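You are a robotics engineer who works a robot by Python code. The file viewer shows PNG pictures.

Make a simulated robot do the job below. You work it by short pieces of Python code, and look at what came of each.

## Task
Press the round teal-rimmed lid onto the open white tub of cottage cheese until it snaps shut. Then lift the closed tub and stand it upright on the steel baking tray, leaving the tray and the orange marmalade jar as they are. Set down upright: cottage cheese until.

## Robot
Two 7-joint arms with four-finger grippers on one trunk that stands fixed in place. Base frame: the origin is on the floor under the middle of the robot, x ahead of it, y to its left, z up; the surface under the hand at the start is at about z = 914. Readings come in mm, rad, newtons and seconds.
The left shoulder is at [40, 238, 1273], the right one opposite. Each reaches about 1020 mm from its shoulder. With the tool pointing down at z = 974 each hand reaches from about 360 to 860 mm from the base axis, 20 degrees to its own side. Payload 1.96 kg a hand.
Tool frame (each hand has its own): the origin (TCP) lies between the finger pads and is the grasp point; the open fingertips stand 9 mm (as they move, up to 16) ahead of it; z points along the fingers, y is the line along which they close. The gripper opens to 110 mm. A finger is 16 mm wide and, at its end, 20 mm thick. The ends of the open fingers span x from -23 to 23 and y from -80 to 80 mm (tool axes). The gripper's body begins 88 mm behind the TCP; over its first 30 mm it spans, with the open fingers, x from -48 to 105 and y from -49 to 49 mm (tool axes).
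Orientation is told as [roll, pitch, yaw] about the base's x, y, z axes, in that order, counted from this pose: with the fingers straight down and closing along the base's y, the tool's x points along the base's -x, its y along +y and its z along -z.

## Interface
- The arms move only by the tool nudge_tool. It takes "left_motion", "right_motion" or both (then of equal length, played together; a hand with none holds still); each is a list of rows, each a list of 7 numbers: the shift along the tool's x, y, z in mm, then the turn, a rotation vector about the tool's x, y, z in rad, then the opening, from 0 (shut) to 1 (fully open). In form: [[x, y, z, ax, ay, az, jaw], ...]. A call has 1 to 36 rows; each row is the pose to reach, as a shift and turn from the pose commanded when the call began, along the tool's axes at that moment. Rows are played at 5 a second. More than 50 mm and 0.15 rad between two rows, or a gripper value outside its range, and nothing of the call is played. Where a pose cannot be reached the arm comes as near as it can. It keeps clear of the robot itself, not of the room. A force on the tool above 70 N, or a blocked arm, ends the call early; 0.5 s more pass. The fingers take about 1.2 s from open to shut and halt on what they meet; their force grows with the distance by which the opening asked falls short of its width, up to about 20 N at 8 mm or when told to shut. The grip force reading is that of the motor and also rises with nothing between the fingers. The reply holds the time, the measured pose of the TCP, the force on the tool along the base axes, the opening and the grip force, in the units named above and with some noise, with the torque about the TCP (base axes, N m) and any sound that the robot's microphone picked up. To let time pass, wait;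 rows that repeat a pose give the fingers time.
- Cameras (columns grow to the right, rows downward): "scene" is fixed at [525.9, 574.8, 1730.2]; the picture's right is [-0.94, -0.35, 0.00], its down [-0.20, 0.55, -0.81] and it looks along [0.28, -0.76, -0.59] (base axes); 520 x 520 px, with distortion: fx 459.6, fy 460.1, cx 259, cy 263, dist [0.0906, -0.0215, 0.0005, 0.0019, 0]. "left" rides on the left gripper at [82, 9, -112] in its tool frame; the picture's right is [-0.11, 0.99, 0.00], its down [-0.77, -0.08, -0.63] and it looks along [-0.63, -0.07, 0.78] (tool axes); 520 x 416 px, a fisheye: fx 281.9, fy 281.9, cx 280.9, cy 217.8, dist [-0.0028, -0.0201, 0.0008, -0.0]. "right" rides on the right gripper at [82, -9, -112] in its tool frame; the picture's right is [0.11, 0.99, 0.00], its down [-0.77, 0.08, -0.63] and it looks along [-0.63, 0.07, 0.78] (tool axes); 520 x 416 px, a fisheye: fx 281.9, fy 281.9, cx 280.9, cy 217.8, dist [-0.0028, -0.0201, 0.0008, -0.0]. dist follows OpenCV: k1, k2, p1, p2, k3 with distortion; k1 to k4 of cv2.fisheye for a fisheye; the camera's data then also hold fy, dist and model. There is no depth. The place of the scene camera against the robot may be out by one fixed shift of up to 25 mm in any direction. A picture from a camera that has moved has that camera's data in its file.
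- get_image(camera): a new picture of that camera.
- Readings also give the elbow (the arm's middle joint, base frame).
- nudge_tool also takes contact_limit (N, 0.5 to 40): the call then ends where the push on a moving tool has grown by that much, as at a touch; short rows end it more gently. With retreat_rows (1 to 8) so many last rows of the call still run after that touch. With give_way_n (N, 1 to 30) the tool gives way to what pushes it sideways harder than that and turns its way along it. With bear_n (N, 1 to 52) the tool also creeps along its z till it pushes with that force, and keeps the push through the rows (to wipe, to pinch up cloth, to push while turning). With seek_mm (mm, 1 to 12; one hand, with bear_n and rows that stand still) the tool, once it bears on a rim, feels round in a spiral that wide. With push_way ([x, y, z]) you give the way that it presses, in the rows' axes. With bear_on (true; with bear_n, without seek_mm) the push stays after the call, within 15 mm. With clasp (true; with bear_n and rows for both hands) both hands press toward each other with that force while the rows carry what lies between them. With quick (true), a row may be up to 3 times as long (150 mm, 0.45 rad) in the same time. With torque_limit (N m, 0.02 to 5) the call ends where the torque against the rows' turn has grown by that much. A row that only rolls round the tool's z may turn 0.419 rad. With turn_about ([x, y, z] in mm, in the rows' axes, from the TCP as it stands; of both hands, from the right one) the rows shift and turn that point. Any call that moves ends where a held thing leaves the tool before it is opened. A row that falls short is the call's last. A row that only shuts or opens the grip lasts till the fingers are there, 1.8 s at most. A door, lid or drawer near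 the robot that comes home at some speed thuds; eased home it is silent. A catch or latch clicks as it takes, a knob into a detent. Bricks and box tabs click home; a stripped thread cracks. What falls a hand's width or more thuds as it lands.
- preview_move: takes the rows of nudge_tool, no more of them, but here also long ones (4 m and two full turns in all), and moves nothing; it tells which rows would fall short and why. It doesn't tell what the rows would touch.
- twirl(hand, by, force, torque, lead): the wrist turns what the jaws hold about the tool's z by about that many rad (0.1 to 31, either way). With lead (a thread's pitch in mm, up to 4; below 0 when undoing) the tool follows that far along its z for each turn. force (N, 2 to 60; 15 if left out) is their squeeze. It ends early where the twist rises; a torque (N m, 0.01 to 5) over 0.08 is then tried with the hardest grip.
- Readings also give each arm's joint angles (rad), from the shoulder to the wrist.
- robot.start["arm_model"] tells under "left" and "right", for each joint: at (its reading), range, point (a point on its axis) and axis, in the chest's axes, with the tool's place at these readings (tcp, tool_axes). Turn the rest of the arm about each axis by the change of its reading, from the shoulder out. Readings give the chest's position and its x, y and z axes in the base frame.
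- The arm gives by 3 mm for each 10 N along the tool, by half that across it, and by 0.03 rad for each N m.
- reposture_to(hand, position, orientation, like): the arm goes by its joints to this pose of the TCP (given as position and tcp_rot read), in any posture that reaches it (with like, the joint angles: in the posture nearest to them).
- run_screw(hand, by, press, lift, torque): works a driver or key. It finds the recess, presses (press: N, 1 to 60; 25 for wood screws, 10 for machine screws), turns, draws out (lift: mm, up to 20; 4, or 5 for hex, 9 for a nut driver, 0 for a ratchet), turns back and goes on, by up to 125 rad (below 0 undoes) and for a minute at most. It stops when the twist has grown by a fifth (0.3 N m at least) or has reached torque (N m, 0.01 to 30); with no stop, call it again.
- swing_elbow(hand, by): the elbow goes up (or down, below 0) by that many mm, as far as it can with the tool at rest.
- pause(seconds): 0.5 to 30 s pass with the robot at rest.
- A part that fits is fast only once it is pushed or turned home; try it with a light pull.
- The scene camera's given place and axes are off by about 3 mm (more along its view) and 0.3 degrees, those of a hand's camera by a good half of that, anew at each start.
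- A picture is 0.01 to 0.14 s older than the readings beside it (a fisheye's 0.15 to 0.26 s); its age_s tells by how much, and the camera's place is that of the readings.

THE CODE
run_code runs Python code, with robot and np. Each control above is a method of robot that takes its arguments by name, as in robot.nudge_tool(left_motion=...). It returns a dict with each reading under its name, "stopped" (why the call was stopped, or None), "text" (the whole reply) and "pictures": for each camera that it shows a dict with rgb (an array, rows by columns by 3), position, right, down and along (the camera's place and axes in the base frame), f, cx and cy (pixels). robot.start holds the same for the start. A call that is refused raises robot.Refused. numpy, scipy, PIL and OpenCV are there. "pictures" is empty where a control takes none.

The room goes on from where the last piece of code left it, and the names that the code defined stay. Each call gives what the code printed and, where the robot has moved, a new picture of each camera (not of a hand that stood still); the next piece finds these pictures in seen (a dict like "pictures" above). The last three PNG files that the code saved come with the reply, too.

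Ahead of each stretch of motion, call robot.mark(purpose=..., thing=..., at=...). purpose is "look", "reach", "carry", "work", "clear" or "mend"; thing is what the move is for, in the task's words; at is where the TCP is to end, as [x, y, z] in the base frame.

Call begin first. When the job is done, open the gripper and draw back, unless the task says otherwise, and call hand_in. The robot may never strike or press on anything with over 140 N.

Request:
begin()

```text
The code runs in /workdir/runs/start0.
time_s: 0.0
left_position: [426.5, 131.4, 1325.6]
left_tcp_rot: [-0.001, -0.001, -0.14]
left_ft_force: [0.3, 0.3, 0.8]
left_moment: [0.02, 0.0, -0.02]
left_finger_gap: 109.7
left_finger_force: 0.2
left_joint angles: [2.08, 0.597, -1.415, 1.993, -1.784, 2.222, -2.58]
left_elbow: [375.3, 459.5, 1464.3]
right_position: [311.4, -190.6, 1383.4]
right_tcp_rot: [-0.001, 0.002, -0.141]
right_ft_force: [1.0, 1.4, -0.7]
right_moment: [-0.01, 0.0, 0.0]
right_finger_gap: 109.9
right_finger_force: 0.1
right_joint angles: [2.143, 0.721, -1.15, 2.166, -1.663, 2.447, -2.25]
right_elbow: [328.0, -509.3, 1477.1]
chest position: [-0.2, -0.1, 1272.2]
chest axes: [[1.0, 0.0, 0.0], [0.0, 1.0, 0.0], [0.0, 0.0, 1.0]]
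at 0 s; pictures: scene, right, left
```

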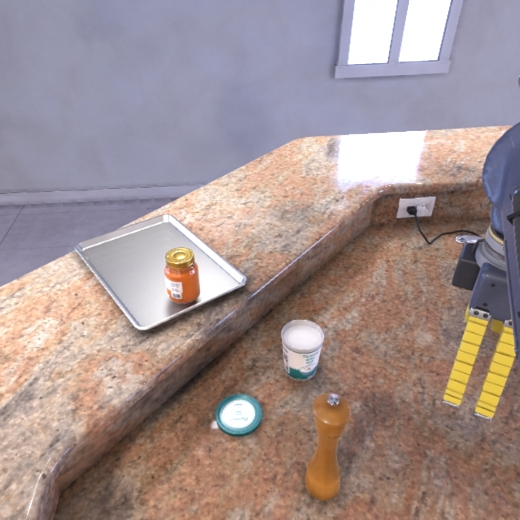

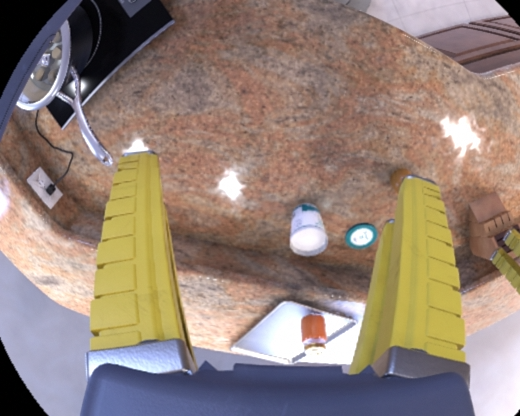

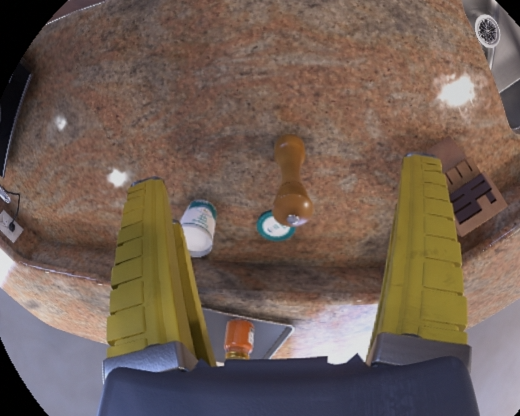

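```python
import cv2, json
from PIL import Image
from scipy.spatial.transform import Rotation as Rot
S=robot.start
print(S.keys())
for k,p in S['pictures'].items():
    print(k,{a:(b if a!='rgb' else b.shape) for a,b in p.items()})
print(S['arm_model'])
def crop(p,box,name,sc=5):
    im=Image.fromarray(p['rgb'].astype(np.uint8)).crop(box)
    im=im.resize((im.width*sc,im.height*sc),Image.BICUBIC); im.save(name)
P0=S['pictures']
crop(P0['scene'],(190,300,370,510),'a.png',5)
crop(P0['right'],(220,160,430,375),'b.png',5)
crop(P0['left'],(160,120,340,375),'c.png',4)
```

```text
dict_keys(['stopped', 'text', 'time_s', 'left_position', 'left_tcp_rot', 'left_ft_force', 'left_moment', 'left_finger_gap', 'left_finger_force', 'left_joint angles', 'left_elbow', 'right_position', 'right_tcp_rot', 'right_ft_force', 'right_moment', 'right_finger_gap', 'right_finger_force', 'right_joint angles', 'right_elbow', 'chest position', 'chest axes', 'pictures', 'arm_model'])
scene {'position': array([ 525.9,  574.8, 1730.2]), 'right': array([-0.9376, -0.3477,  0.    ]), 'down': array([-0.205 ,  0.5529, -0.8076]), 'along': array([ 0.2808, -0.7572, -0.5897]), 'f': 459.6, 'cx': 259.0, 'cy': 263.0, 'fy': 460.1, 'dist': array([ 0.0906, -0.0215,  0.0005,  0.0019,  0.    ]), 'model': 'radial', 'age_s': 0.107, 'rgb': (520, 520, 3)}
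right {'position': array([ 228.1, -187.8, 1497. ]), 'right': array([3.540e-02, 9.994e-01, 4.000e-04]), 'down': array([ 0.7765, -0.0277,  0.6295]), 'along': array([ 0.6292, -0.022 , -0.777 ]), 'f': 281.9, 'cx': 280.9, 'cy': 217.8, 'fy': 281.9, 'dist': array([-0.0028, -0.0201,  0.0008, -0.    ]), 'model': 'fisheye', 'age_s': 0.206, 'rgb': (416, 520, 3)}
left {'position': array([ 348. ,  151.5, 1435.9]), 'right': array([ 2.442e-01,  9.697e-01, -2.000e-04]), 'down': array([ 0.7537, -0.1897,  0.6293]), 'along': array([ 0.6102, -0.1538, -0.7772]), 'f': 281.9, 'cx': 280.9, 'cy': 217.8, 'fy': 281.9, 'dist': array([-0.0028, -0.0201,  0.0008, -0.    ]), 'model': 'fisheye', 'age_s': 0.168, 'rgb': (416, 520, 3)}
{'left': {'at': [2.08043, 0.59655, -1.41616, 1.99247, -1.78285, 2.22093, -2.58029], 'range': [[-1.15192, 2.96706], [-0.40143, 2.56563], [-2.56563, 2.56563], [0.03491, 2.51327], [-2.86234, 2.86234], [-2.86234, 2.86234], [-3.00197, 3.00197]], 'point': [[40.0, 161.1, 0.0], [40.0, 238.3, 0.0], [135.9, 312.9, 53.6], [373.1, 459.9, 192.0], [409.0, 358.5, 232.2], [427.2, 130.6, 279.9], [427.2, 130.6, 224.9]], 'axis': [[0.0, -1.0, 0.0], [-0.4879, 0.0, 0.8729], [-0.7221, -0.5618, -0.4036], [0.5576, -0.1274, -0.8203], [-0.0779, 0.9758, -0.2045], [0.559, 0.6619, 0.4994], [0.0004, 0.0008, 1.0]], 'slides': [False, False, False, False, False, False, False], 'tcp': [427.1, 130.4, 52.1], 'tool_axes': [[-0.9902, 0.1397, 0.0003], [0.1397, 0.9902, -0.0009], [-0.0004, -0.0008, -1.0]]}, 'right': {'at': [2.14257, 0.72117, -1.15087, 2.16543, -1.66278, 2.44713, -2.25025], 'range': [[-1.15192, 2.96706], [-0.40143, 2.56563], [-2.56563, 2.56563], [0.03491, 2.51327], [-2.86234, 2.86234], [-2.86234, 2.86234], [-3.00197, 3.00197]], 'point': [[40.0, -161.1, 0.0], [40.0, -238.3, 0.0], [123.8, -326.0, 54.0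], [329.0, -507.8, 202.0], [338.8, -410.1, 261.4], [311.5, -191.0, 337.6], [311.5, -191.0, 282.6]], 'axis': [[0.0, -1.0, 0.0], [0.5411, 0.0, -0.8409], [0.6316, -0.6603, 0.4064], [-0.7205, -0.3061, 0.6223], [-0.1166, 0.938, 0.3265], [-0.5904, 0.6338, -0.4997], [-0.0002, 0.0005, -1.0]], 'slides': [False, False, False, False, False, False, False], 'tcp': [311.5, -190.9, 109.8], 'tool_axes': [[-0.99, 0.1408, 0.0003], [0.1408, 0.99, 0.0005], [-0.0002, 0.0005, -1.0]]}}
at 0 s; pictures: a.png, b.png, c.png
```

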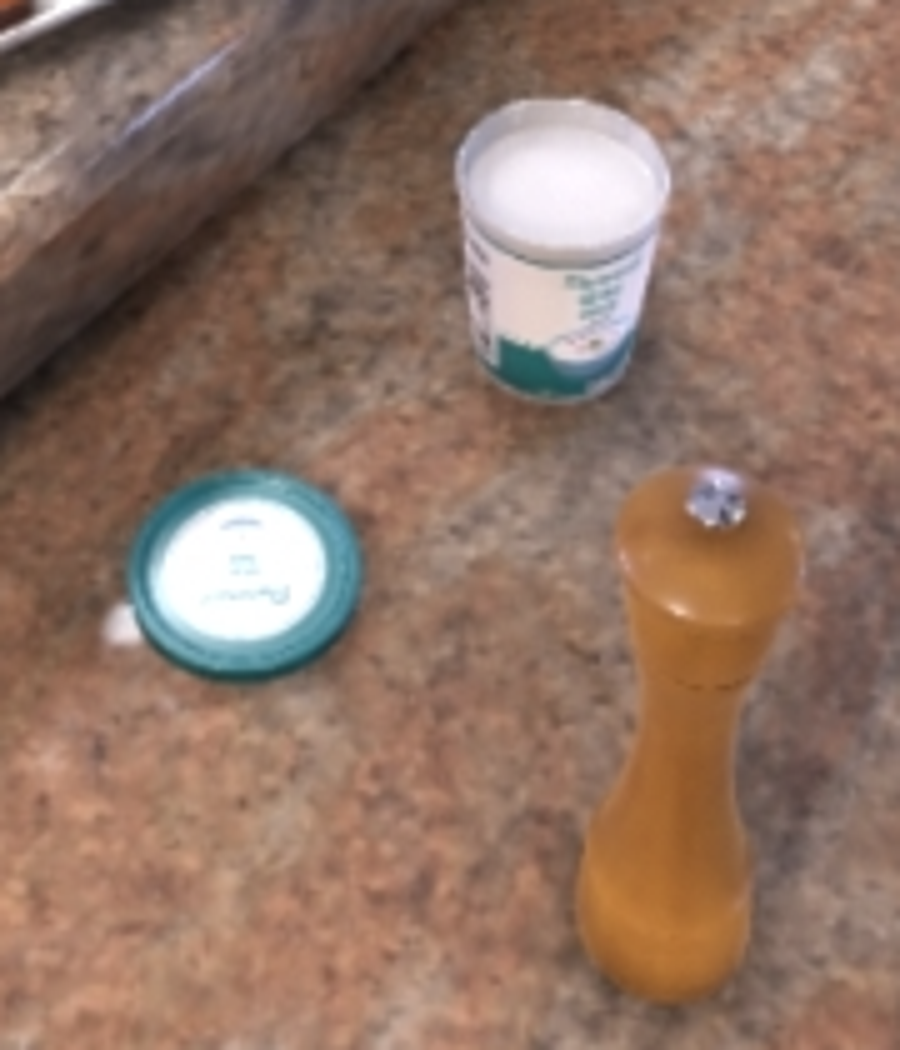

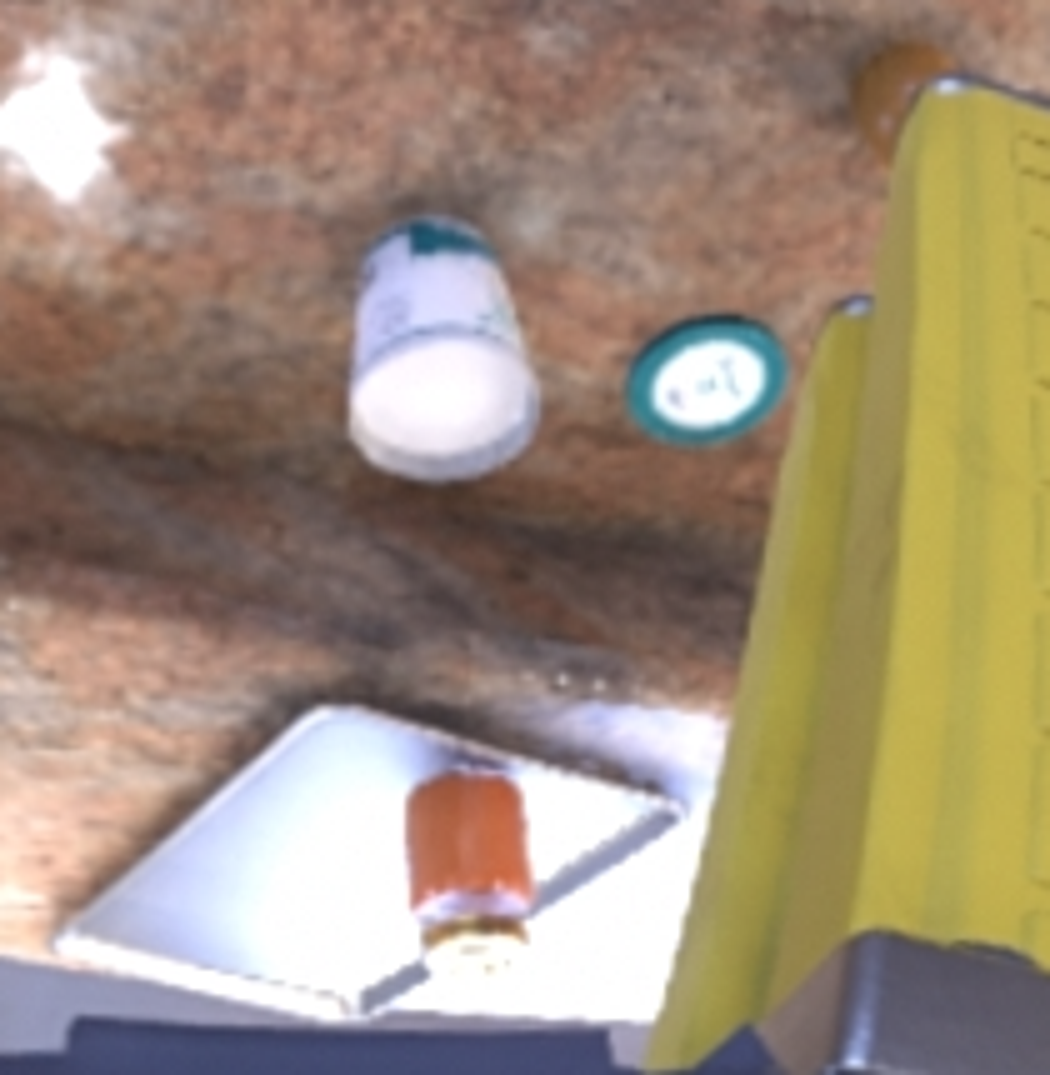

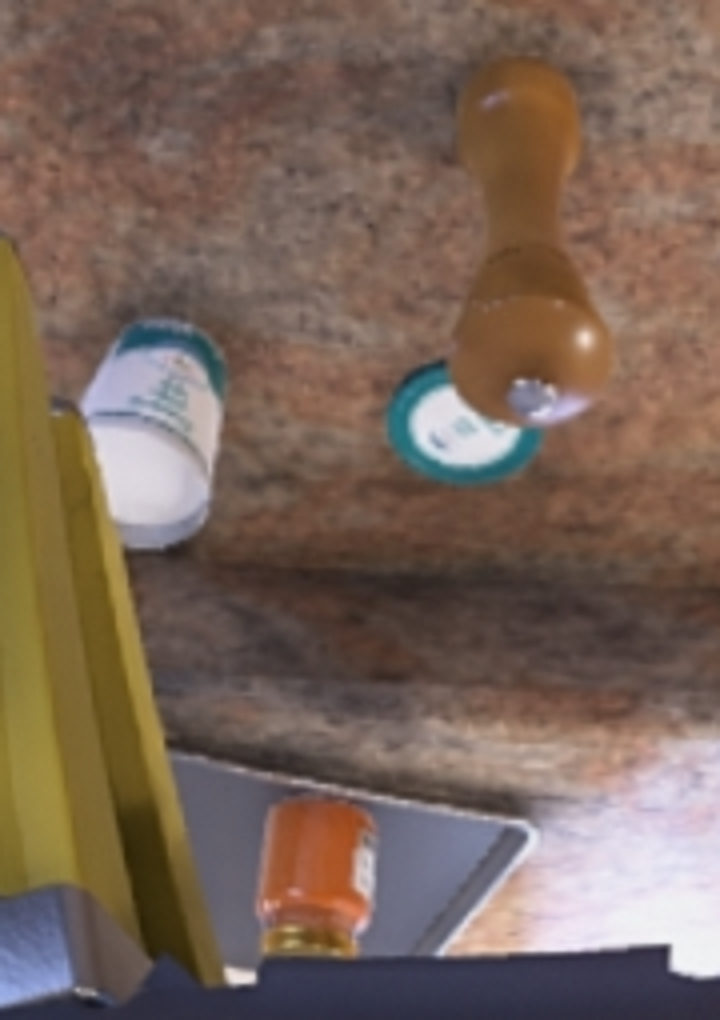

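```python
def K(p): return np.array([[p['f'],0,p['cx']],[0,p['fy'],p['cy']],[0,0,1.]])
def RC(p): return np.stack([p['right'],p['down'],p['along']],1)
def ray(p,u,v):
    pts=np.array([[[u,v]]],float)
    if p['model']=='fisheye': n=cv2.fisheye.undistortPoints(pts,K(p),np.array(p['dist']))[0,0]
    else: n=cv2.undistortPoints(pts,K(p),np.array(p['dist']))[0,0]
    d=RC(p)@np.array([n[0],n[1],1]); return d/np.linalg.norm(d)
def proj(p,X):
    X=np.atleast_2d(np.array(X,float)); c=(X-p['position'])@RC(p)
    if p['model']=='fisheye':
        r=np.hypot(c[:,0],c[:,1]); th=np.arctan2(r,c[:,2]); k=p['dist']
        td=th*(1+k[0]*th**2+k[1]*th**4+k[2]*th**6+k[3]*th**8)
        return np.stack([p['cx']+p['f']*td*c[:,0]/r,p['cy']+p['fy']*td*c[:,1]/r],1)
    return cv2.projectPoints(c,np.zeros(3),np.zeros(3),K(p),np.array(p['dist']))[0][:,0]
def onz(p,u,v,z):
    d=ray(p,u,v); return p['position']+d*(z-p['position'][2])/d[2]
def tri(*obs):
    A=np.zeros((3,3));b=np.zeros(3)
    for p,u,v in obs:
        d=ray(p,u,v);M=np.eye(3)-np.outer(d,d);A+=M;b+=M@p['position']
    X=np.linalg.solve(A,b)
    return X.round(1),[ (proj(p,X)[0]-[u,v]).round(1) for p,u,v in obs]
sc,ri,le=P0['scene'],P0['right'],P0['left']
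A=lambda x,y:(sc,190+x/5-.5,300+y/5-.5)
B=lambda x,y:(ri,220+x/5-.5,160+y/5-.5)
C=lambda x,y:(le,160+x/4-.5,120+y/4-.5)
print('lid',tri(B(709,383),C(466,424)),tri(A(240,568),B(709,383),C(466,424)))
print('lid on z',onz(*A(240,568),922),onz(*B(709,383),922),onz(*C(466,424),922))
print('tub top',tri(A(563,178),B(444,410)),tri(B(444,410),C(140,483)))
print('mill top',tri(A(716,495),C(532,398)))
print('mill base',onz(*A(665,935),914),onz(*C(519,110),914))
print('jar top',tri((sc,179,256),B(477,955)))
print('tray c1',tri((sc,141,330),B(684,808),C(535,828)),tri(B(684,808),C(535,828)))
print('tray c2',tri((sc,246,281),B(328,705)))
print('tray c3',tri((sc,167,214),B(55,942)))
print('tray c4',tri((sc,75,246),B(355,1015)))
crop(sc,(60,190,280,360),'a.png',5)
```

```text
lid (array([784.3,  29. , 906.3]), [array([-0. ,  0.1]), array([ 0. , -0.1])]) (array([778.8,  29.6, 909.8]), [array([-1.2, -1.6]), array([ 0.7, -0.5]), array([-0.4, -0.9])])
lid on z [771.22053783  40.47077008 922.        ] [769.2342108   23.26612671 922.        ] [771.66118902  32.59678056 922.        ]
tub top (array([ 691.6, -136.8, 1010.8]), [array([-1. , -1.9]), array([ 0.8, -1.7])]) (array([ 708.4, -137.2,  997.9]), [array([ 0. , -0.3]), array([0. , 0.4])])
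mill top (array([ 578.9,  110.5, 1145.6]), [array([-0.7, -1.8]), array([ 1. , -1.8])])
mill base [573.70364811 120.99712881 914.        ] [583.78016747 109.39184627 914.        ]
jar top (array([ 965.4, -117.9, 1168.1]), [array([-0.5, -2. ]), array([ 0.6, -1.4])])
tray c1 (array([ 989.3,   20.8, 1070.8]), [array([-1.2, -2.2]), array([ 1. , -0.3]), array([-0.8, -1.5])]) (array([1001.2,   20.3, 1066.9]), [array([0. , 0.5]), array([-0.1, -0.6])])
tray c2 (array([ 845.4, -196.9, 1073.8]), [array([-0.5, -1.6]), array([ 0.6, -1.3])])
tray c3 (array([1166.4, -401.7, 1071.4]), [array([-0. , -0.1]), array([ 0. , -0.1])])
tray c4 (array([1310.4, -186.6, 1067.6]), [array([-0.3, -1.3]), array([ 0.3, -0.8])])
at 0 s; pictures: a.png
```

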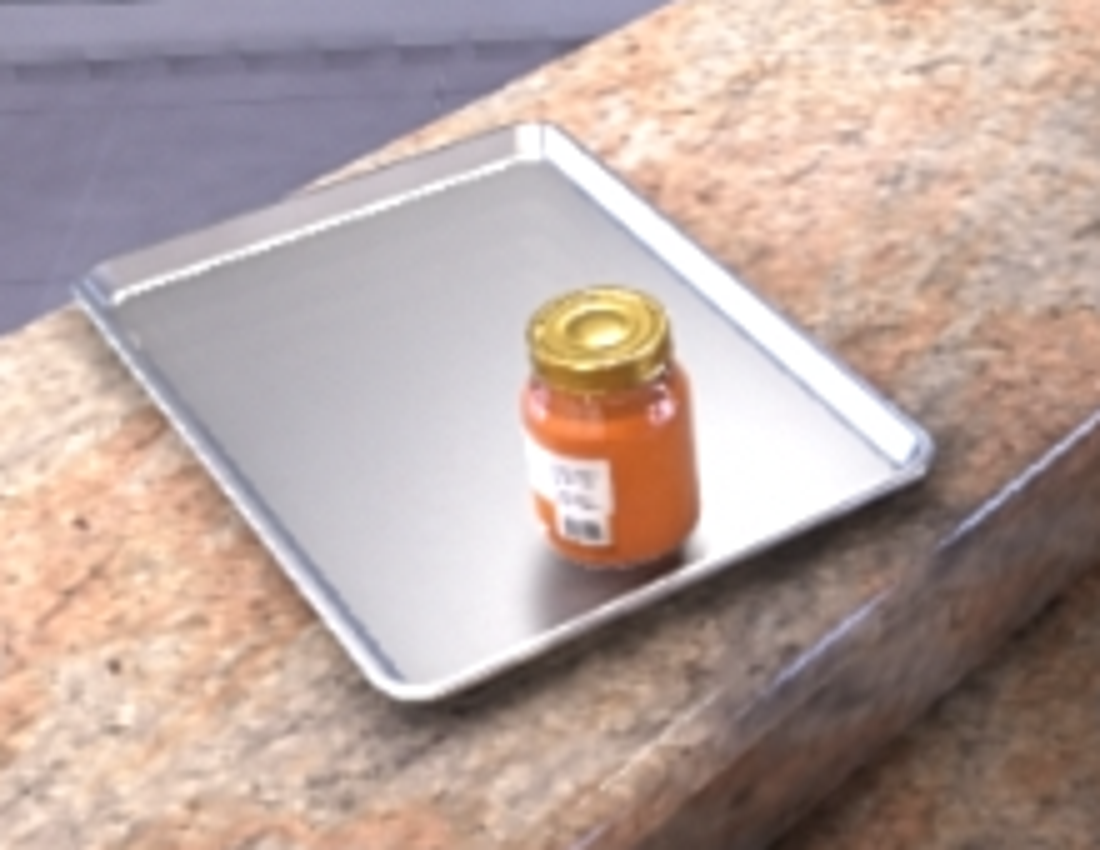

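```python
def grab(cam,n=6):
    ps=[robot.get_image(camera=cam)['pictures'][cam] for _ in range(n)]
    p=dict(ps[0]); p['rgb']=np.mean([q['rgb'].astype(float) for q in ps],0)
    for k in ['position','right','down','along']: p[k]=np.mean([q[k] for q in ps],0)
    print(cam,'pos sd',np.std([q['position'] for q in ps],0).round(2))
    return p
sc,ri,le=grab('scene'),grab('right'),grab('left')
def ortho(p,z,xr,yr,res=1.):
    xs=np.arange(xr[1],xr[0],-res); ys=np.arange(yr[1],yr[0],-res)
    X,Y=np.meshgrid(xs,ys,indexing='ij')
    uv=proj(p,np.stack([X.ravel(),Y.ravel(),np.full(X.size,z)],1)).astype(np.float32)
    return cv2.remap(p['rgb'].astype(np.float32),uv[:,0].reshape(X.shape),uv[:,1].reshape(X.shape),cv2.INTER_CUBIC).clip(0,255).astype(np.uint8)
for n,p in zip('abc',(sc,ri,le)):
    Image.fromarray(ortho(p,914,(250,950),(-550,350))).save(n+'.png')
for u,v in [(250,297),(100,410),(180,355),(330,235),(370,203),(50,470)]: print(onz(sc,u,v,1055).round())
for u,v in [(190,380),(280,303),(100,462),(370,226)]: print(onz(sc,u,v,914).round())
```

```text
scene pos sd [0. 0. 0.]
right pos sd [0. 0. 0.]
left pos sd [0. 0. 0.]
[ 821. -163. 1055.]
[ 955.  202. 1055.]
[ 886.   46. 1055.]
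[ 712. -480. 1055.]
[ 641. -695. 1055.]
[ 960.  315. 1055.]
[905.  -7. 914.]
[ 798. -322.  914.]
[974. 219. 914.]
[ 638. -800.  914.]
at 0 s; pictures: a.png, b.png, c.png
```

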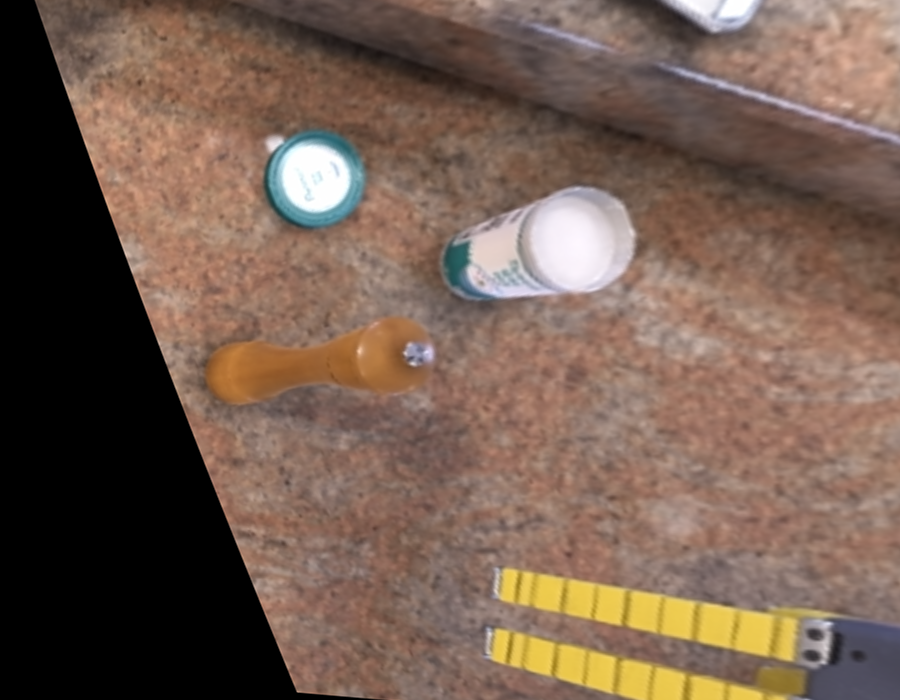

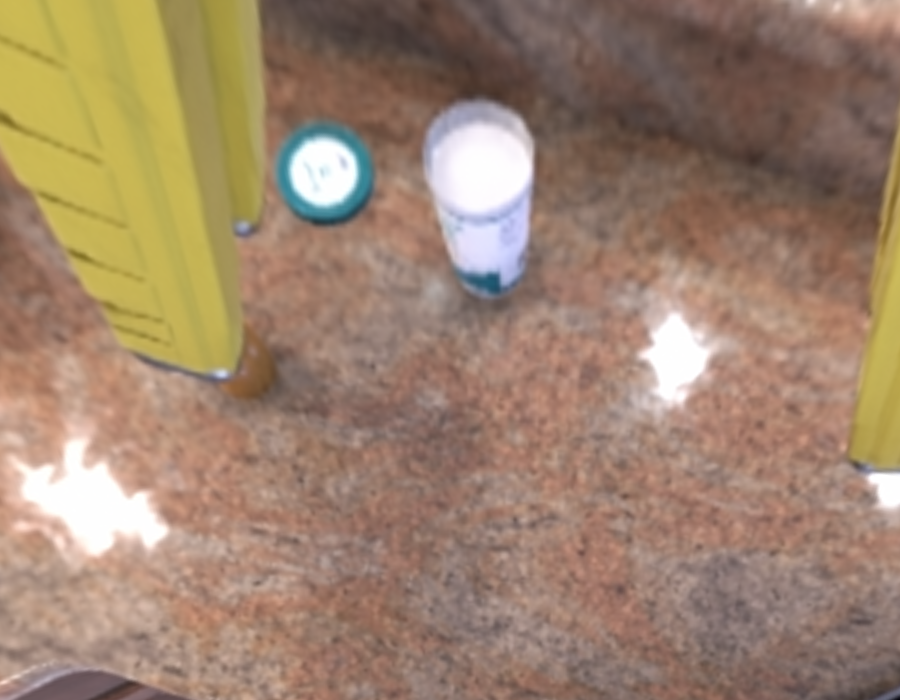

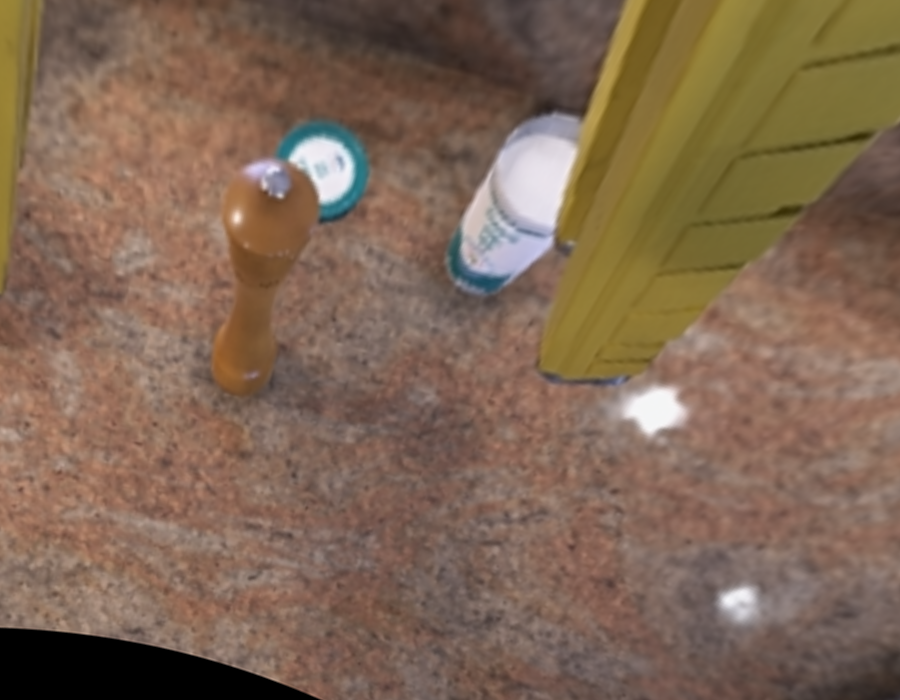

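```python
R0=np.diag([-1.,1,-1])
def Rt(rpy): return Rot.from_euler('xyz',rpy).as_matrix()@R0
def rpy(R): return Rot.from_matrix(R@R0).as_euler('xyz')
def Rz(a): return Rot.from_euler('z',a).as_matrix()
def Ry(a): return Rot.from_euler('y',a).as_matrix()
def ori(head,tilt,spin=0):
    "fingers lean by tilt (deg) toward heading (deg); spin about tool z"
    return Rz(np.radians(head))@Ry(-np.radians(tilt))@R0@Rz(np.radians(spin))
cur={h:(np.array(S[h+'_position'],float),Rt(S[h+'_tcp_rot'])) for h in('left','right')}
def row(h,p,R,j):
    p0,Rr=cur[h]; return [*(Rr.T@(np.array(p)-p0)),*Rot.from_matrix(Rr.T@R).as_rotvec(),j]
def prev(h,poses):
    r=robot.preview_move(**{h+'_motion':[[float(x) for x in row(h,p,R,1)] for p,R in poses]}); return r['text']
AM=S['arm_model']; CH=np.array(S['chest position'])
def fk(h,q):
    m=AM[h];T=np.eye(4);pts=[]
    for i in range(7):
        a=np.array(m['axis'][i]);a/=np.linalg.norm(a);pt=np.array(m['point'][i])
        pts.append(T[:3,:3]@pt+T[:3,3]+CH)
        R=Rot.from_rotvec(a*(q[i]-m['at'][i])).as_matrix();Ti=np.eye(4);Ti[:3,:3]=R;Ti[:3,3]=pt-R@pt;T=T@Ti
    return T[:3,:3]@np.array(m['tcp'])+T[:3,3]+CH,T[:3,:3]@np.array(m['tool_axes']).T,np.array(pts)
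q=np.array(AM['right']['at'])
for e in [0.035,0.2,0.4,0.6,0.8]:
    q[3]=e;pts=fk('right',q)[2];print(e,np.linalg.norm(pts[5]-pts[1]))
for t in [0,4,8,12]:
    print(t,prev('right',[([600,-100,1200],ori(20,t)),([775,28,1000],ori(20,t)),([775,28,928],ori(20,t))]))
```

```text
0.035 787.0647254925566
0.2 788.7555660508839
0.4 783.7264485129065
0.6 770.9928770725231
0.8 750.6884861603855
0 right hand would fall short: row 2, 3 (row 2: joint 7 at its end (1 is at the shoulder); short by 152.0 mm and 0.0 rad; no clear posture reaches the last pose from here; it does with the tool turned by [0.087, -0.244, 0.0] rad about the base axes)
4 right hand would fall short: row 2, 3 (row 2: joint 7 at its end (1 is at the shoulder); short by 86.0 mm and 0.0 rad; another posture of the arm reaches the last pose)
8 right hand would fall short: row 2, 3 (row 2: joint 7 at its end (1 is at the shoulder); short by 36.0 mm and 0.0 rad; another posture of the arm reaches the last pose)
12 every row is in reach
at 0 s; pictures: scene
```

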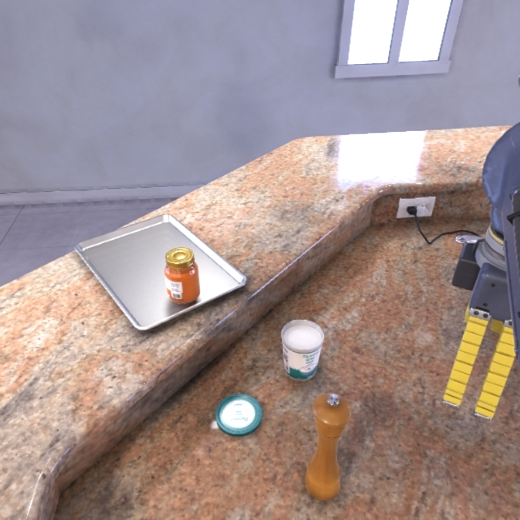

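```python
def toolcam(p,h):
    p0,R=cur[h];q=dict(p);q['position']=R.T@(p['position']-p0)
    for k in('right','down','along'):q[k]=R.T@p[k]
    return q
def sideview(p,h,x=23,res=.25):
    q=toolcam(p,h);ys=np.arange(-100,100,res);zs=np.arange(-110,30,res)
    Z,Y=np.meshgrid(zs,ys,indexing='ij')
    uv=proj(q,np.stack([np.full(Y.size,x),Y.ravel(),Z.ravel()],1)).astype(np.float32)
    im=cv2.remap(p['rgb'].astype(np.float32),uv[:,0].reshape(Y.shape),uv[:,1].reshape(Y.shape),cv2.INTER_CUBIC).clip(0,255).astype(np.uint8)
    for y in range(-100,100,10):
        for z in range(-110,30,10): cv2.circle(im,(int((y+100)/res),int((z+110)/res)),3 if(y%50==0 and z%50==0) else 1,(255,0,0),-1)
    return im
Image.fromarray(sideview(ri,'right')).save('a.png')
crop(sc,(420,200,520,430),'b.png',4)
def hp(im,s=12):
    g=im.astype(np.float32); g=cv2.GaussianBlur(g,(0,0),1.5); return g-cv2.GaussianBlur(g,(0,0),s)
def match(pa,pb,z=914,xr=(250,950),yr=(-550,400),w=30,sr=22,step=40,th=.6):
    a,b=hp(ortho(pa,z,xr,yr)),hp(ortho(pb,z,xr,yr));out=[]
    for i in range(w+sr,a.shape[0]-w-sr,step):
        for j in range(w+sr,a.shape[1]-w-sr,step):
            t=a[i-w:i+w+1,j-w:j+w+1]
            if t.std()<2 or np.abs(t).max()>55: continue
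            m=cv2.matchTemplate(b[i-w-sr:i+w+sr+1,j-w-sr:j+w+sr+1],t,cv2.TM_CCOEFF_NORMED)
            k,l=np.unravel_index(m.argmax(),m.shape)
            if m[k,l]<th or min(k,l)==0 or max(k,l)==2*sr: continue
            dk=.5*(m[k-1,l]-m[k+1,l])/(m[k-1,l]-2*m[k,l]+m[k+1,l]);dl=.5*(m[k,l-1]-m[k,l+1])/(m[k,l-1]-2*m[k,l]+m[k,l+1])
            Xa=np.array([xr[1]-i,yr[1]-j,z]);Xb=Xa-[k+dk-sr,l+dl-sr,0]
            out.append((proj(pa,Xa)[0],proj(pb,Xb)[0],Xa,Xb-Xa))
    return out
views={'sc':(sc,'scene'),'ri':(ri,'right'),'le':(le,'left')}
M={(a,b):match(views[a][0],views[b][0]) for a,b in[('sc','ri'),('sc','le'),('ri','le')]}
for k,m in M.items(): d=np.array([x[3] for x in m]);print(k,len(m),np.median(d,0),d.std(0))
from scipy.optimize import least_squares
def corr(p,c):
    q=dict(p);R=RC(p);q['position']=p['position']+R@c[:3];R=R@Rot.from_rotvec(c[3:]).as_matrix()
    q['right'],q['down'],q['along']=R.T;return q
def rays(p,uv):
    pts=np.array(uv,float).reshape(-1,1,2)
    n=(cv2.fisheye.undistortPoints if p['model']=='fisheye' else cv2.undistortPoints)(pts,K(p),np.array(p['dist']))[:,0]
    d=np.c_[n,np.ones(len(n))]@RC(p).T;return d/np.linalg.norm(d,axis=1)[:,None]
def onzs(p,uv,z):
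    d=rays(p,uv);return p['position']+d*((z-p['position'][2])/d[:,2])[:,None]
IX={'scene':0,'right':6,'left':12}
def resid(x):
    r=[x[:3]/14,x[3:6]/.004,x[6:9]/1.5,x[9:12]/.0025,x[12:15]/1.5,x[15:18]/.0025,[(x[18]-914)/2]]
    for (a,b),m in M.items():
        pa=corr(views[a][0],x[IX[views[a][1]]:][:6]);pb=corr(views[b][0],x[IX[views[b][1]]:][:6])
        d=(onzs(pa,[k[0] for k in m],x[18])-onzs(pb,[k[1] for k in m],x[18]))[:,:2].ravel()/.6
        r.append(np.sign(d)*np.sqrt(np.log1p(d*d)))
    return np.concatenate(r)
x0=np.zeros(19);x0[18]=914
sol=least_squares(resid,x0,x_scale=np.r_[[1,1,1,.002,.002,.002]*3,1]);X=sol.x
print(X.round(4),np.median(np.abs(sol.fun)),RC(sc)@X[:3])
print(np.sqrt(np.diag(np.linalg.inv(sol.jac.T@sol.jac))).round(4))
```

```text
('sc', 'ri') 107 [  1.82369855 -13.78161551   0.        ] [1.91018159 1.20417835 0.        ]
('sc', 'le') 112 [ 5.82508055 -4.88338021  0.        ] [2.14537458 3.81720005 0.        ]
('ri', 'le') 147 [4.37871954 8.32248101 0.        ] [2.5191668  4.67722202 0.        ]
[-2.55830e+00 -5.80250e+00  1.00588e+01  1.70000e-03  1.40000e-03
  4.10000e-03  7.15800e-01  2.25800e-01  3.20450e+00 -3.00000e-03
  2.70000e-03  8.00000e-04 -1.06860e+00  4.24100e-01 -3.84960e+00
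 -2.10000e-03 -3.80000e-03 -1.40000e-03  9.12406e+02] 0.14806450144118033 [ 6.41268634 -9.93518227 -1.24554526]
[2.0017e+00 1.2935e+00 2.3339e+00 7.0000e-04 1.4000e-03 1.0000e-03
 1.2115e+00 1.0746e+00 1.1235e+00 6.0000e-04 1.1000e-03 1.2000e-03
 1.2095e+00 1.0811e+00 1.0324e+00 7.0000e-04 1.1000e-03 1.2000e-03
 1.7153e+00]
at 0 s; pictures: a.png, b.png
```

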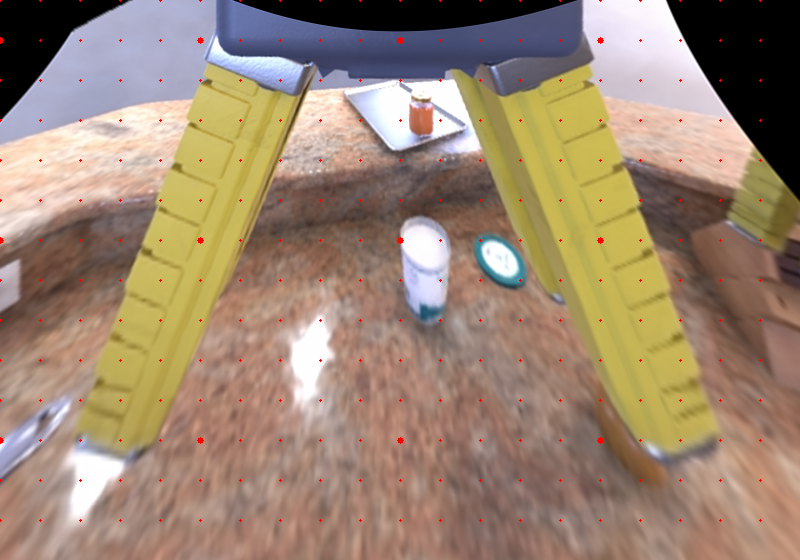

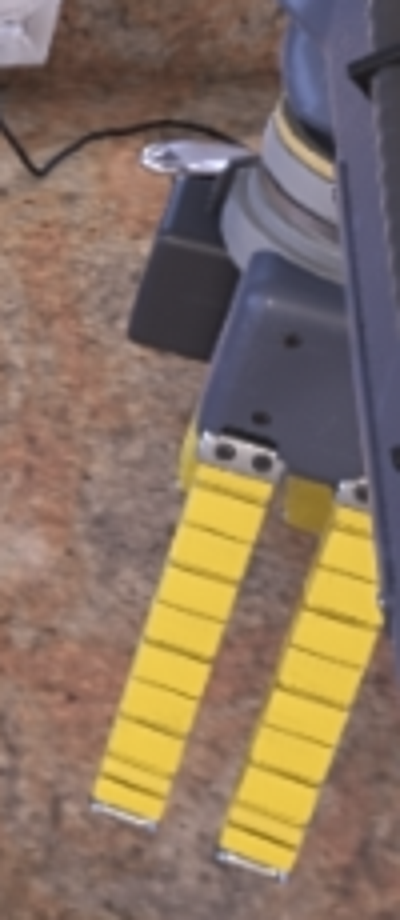

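```python
def cc(p,name): return corr(p,X[IX[name]:][:6])
scc,ric,lec=cc(sc,'scene'),cc(ri,'right'),cc(le,'left')
A=lambda x,y:(scc,190+x/5-.5,300+y/5-.5)
B=lambda x,y:(ric,220+x/5-.5,160+y/5-.5)
C=lambda x,y:(lec,160+x/4-.5,120+y/4-.5)
D=lambda x,y:(scc,60+x/5-.5,190+y/5-.5)
print('lid',tri(A(240,568),B(709,383),C(466,424)))
print('tub top',tri(A(563,178),B(444,410)))
print('mill top',tri(A(716,495),C(532,398)))
print('jar top',tri(D(598,325),B(477,955)))
print('tray c1',tri(D(410,695),B(684,808),C(535,828)))
print('tray c2',tri(D(930,455),B(328,707)))
print('tray c3',tri(D(535,123),B(57,942)))
print('tray c4',tri(D(77,285),B(355,1013)))
def circ(c,r,n=90,R=None):
    a=np.linspace(0,2*np.pi,n,endpoint=False);d=np.stack([r*np.cos(a),r*np.sin(a),0*a],1)
    return np.array(c)+(d if R is None else d@R.T)
def over(p,box,curves,s=8):
    im=np.array(Image.fromarray(p['rgb'].clip(0,255).astype(np.uint8)).crop(box).resize(((box[2]-box[0])*s,(box[3]-box[1])*s),Image.BICUBIC))
    for cv_ in curves:
        for u,v in proj(p,cv_): cv2.circle(im,(int((u-box[0]+.5)*s),int((v-box[1]+.5)*s)),1,(255,0,0),-1)
    return im
def multi(ps,c,half,curves,name,size=480):
    ims=[]
    for p in ps:
        u,v=proj(p,c)[0];h=int(half*p['f']/np.linalg.norm(np.array(c)-p['position']))+1;s=max(2,int(round(size/(2*h))))
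        im=over(p,(int(u)-h,int(v)-h,int(u)+h,int(v)+h),curves,s);ims.append(cv2.resize(im,(size,size),interpolation=cv2.INTER_AREA))
    Image.fromarray(np.hstack(ims)).save(name)
ps=[scc,ric,lec]
multi(ps,[776,28,920],65,[circ([776,28,922],47),circ([776,28,913],47)],'a.png')
multi(ps,[694,-135,965],85,[circ([694,-135,1012],45),circ([694,-135,913],37)],'b.png')
multi(ps,[970,-118,1110],90,[circ([970,-118,1168],30),circ([970,-118,1130],37),circ([970,-118,1060],37)],'c.png')
```

```text
lid (array([778.2,  27.1, 917.2]), [array([0.4, 0.6]), array([-0.2,  0.2]), array([0.1, 0.3])])
tub top (array([ 692.8, -136.8, 1017.6]), [array([-0.1, -0.2]), array([ 0.1, -0.2])])
mill top (array([ 582.9,  105.3, 1146.5]), [array([0.3, 0.7]), array([-0.4,  0.7])])
jar top (array([ 962.5, -118.5, 1175.9]), [array([0.1, 0.3]), array([-0.1,  0.2])])
tray c1 (array([ 985.1,   18.2, 1079.3]), [array([-0.3,  0.8]), array([0.3, 0.8]), array([-0.8, -0.6])])
tray c2 (array([ 845.9, -196.3, 1081.1]), [array([0. , 0.1]), array([-0. ,  0.1])])
tray c3 (array([1161.2, -396.8, 1079.4]), [array([0.2, 1.3]), array([-0.4,  0.9])])
tray c4 (array([1302.3, -185.4, 1075.3]), [array([0. , 0.2]), array([-0.1,  0.1])])
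at 0 s; pictures: a.png, b.png, c.png
```

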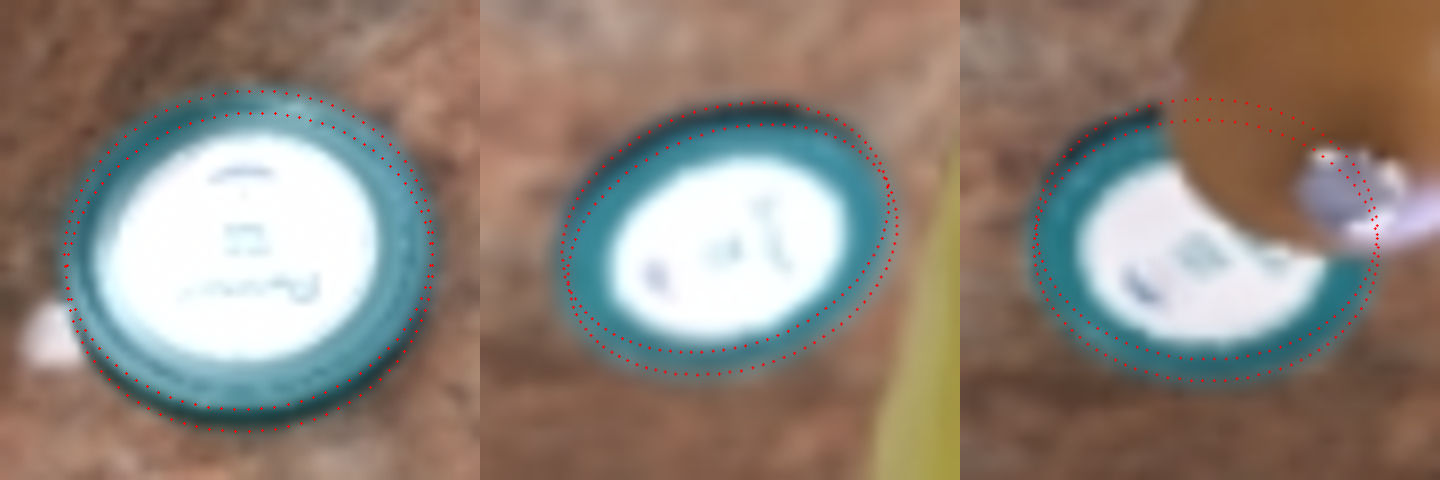

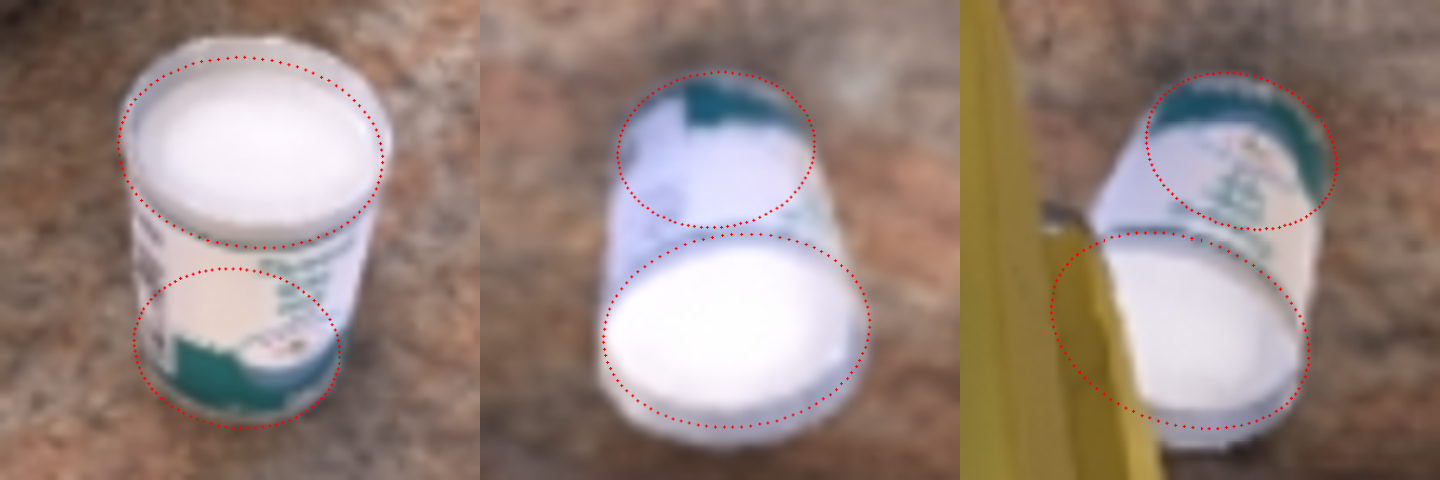

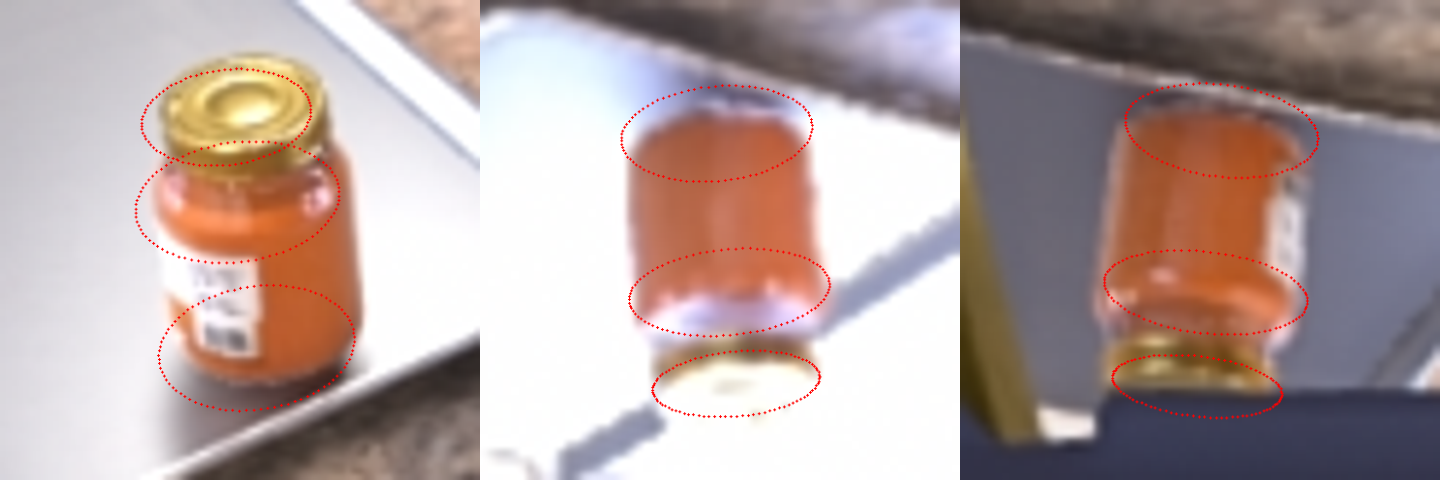

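```python
for hd,t in [(50,3),(50,4),(50,5),(50,6),(60,6),(40,4)]:
    seq=[([520,-130,1270],ori(-70,0,0)),([740,0,1110],ori(hd,t,180)),([777,27,1000],ori(hd,t,180)),([777,27,926],ori(hd,t,180)),([770,20,1070],ori(hd,t,180)),([693,-136,1070],ori(hd,t,180)),([693,-136,1030],ori(hd,t,180)),([693,-136,1060],ori(20,0,180)),([630,-146,1050],ori(10,60,180)),([693,-136,985],ori(8,80,180)),([720,-180,1200],ori(4,80,180)),([1010,-232,1190],ori(0,80,180)),([1018,-232,1138],ori(0,80,180))]
    print(hd,t,prev('right',seq))
im=ortho(scc,1068,(750,1350),(-450,150),.6)
for c,r in [((962,-118.5),36),((1008,-232),36),((777,27),48)]:
    cv2.circle(im,(int((150-c[1])/.6),int((1350-c[0])/.6)),int(r/.6),(255,0,0),1)
Image.fromarray(im).save('a.png')
Image.fromarray(np.hstack([ortho(p,913,(600,1100),(-250,250),1) for p in ps])).save('b.png')
Image.fromarray(np.hstack([ortho(p,1060,(600,1100),(-250,250),1) for p in ps])).save('c.png')
```

```text
50 3 right hand would fall short: row 9, 10, 11, 12, 13 (row 9: joint 5 at its end (1 is at the shoulder); short by 14.0 mm and 0.262 rad; another posture of the arm reaches the last pose)
50 4 right hand would fall short: row 9, 10, 11, 12, 13 (row 9: joint 5 at its end (1 is at the shoulder); short by 14.0 mm and 0.262 rad; another posture of the arm reaches the last pose)
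50 5 right hand would fall short: row 9, 10, 11, 12, 13 (row 9: joint 5 at its end (1 is at the shoulder); short by 15.0 mm and 0.262 rad; another posture of the arm reaches the last pose)
50 6 right hand would fall short: row 9, 10, 11, 12, 13 (row 9: joint 5 at its end (1 is at the shoulder); short by 15.0 mm and 0.262 rad; another posture of the arm reaches the last pose)
60 6 right hand would fall short: row 9, 10, 11, 12, 13 (row 9: joint 5 at its end (1 is at the shoulder); short by 15.0 mm and 0.262 rad; another posture of the arm reaches the last pose)
40 4 right hand would fall short: row 9, 10, 11, 12, 13 (row 9: joint 5 at its end (1 is at the shoulder); short by 15.0 mm and 0.262 rad; another posture of the arm reaches the last pose)
at 0 s; pictures: scene, a.png, b.png, c.png
```

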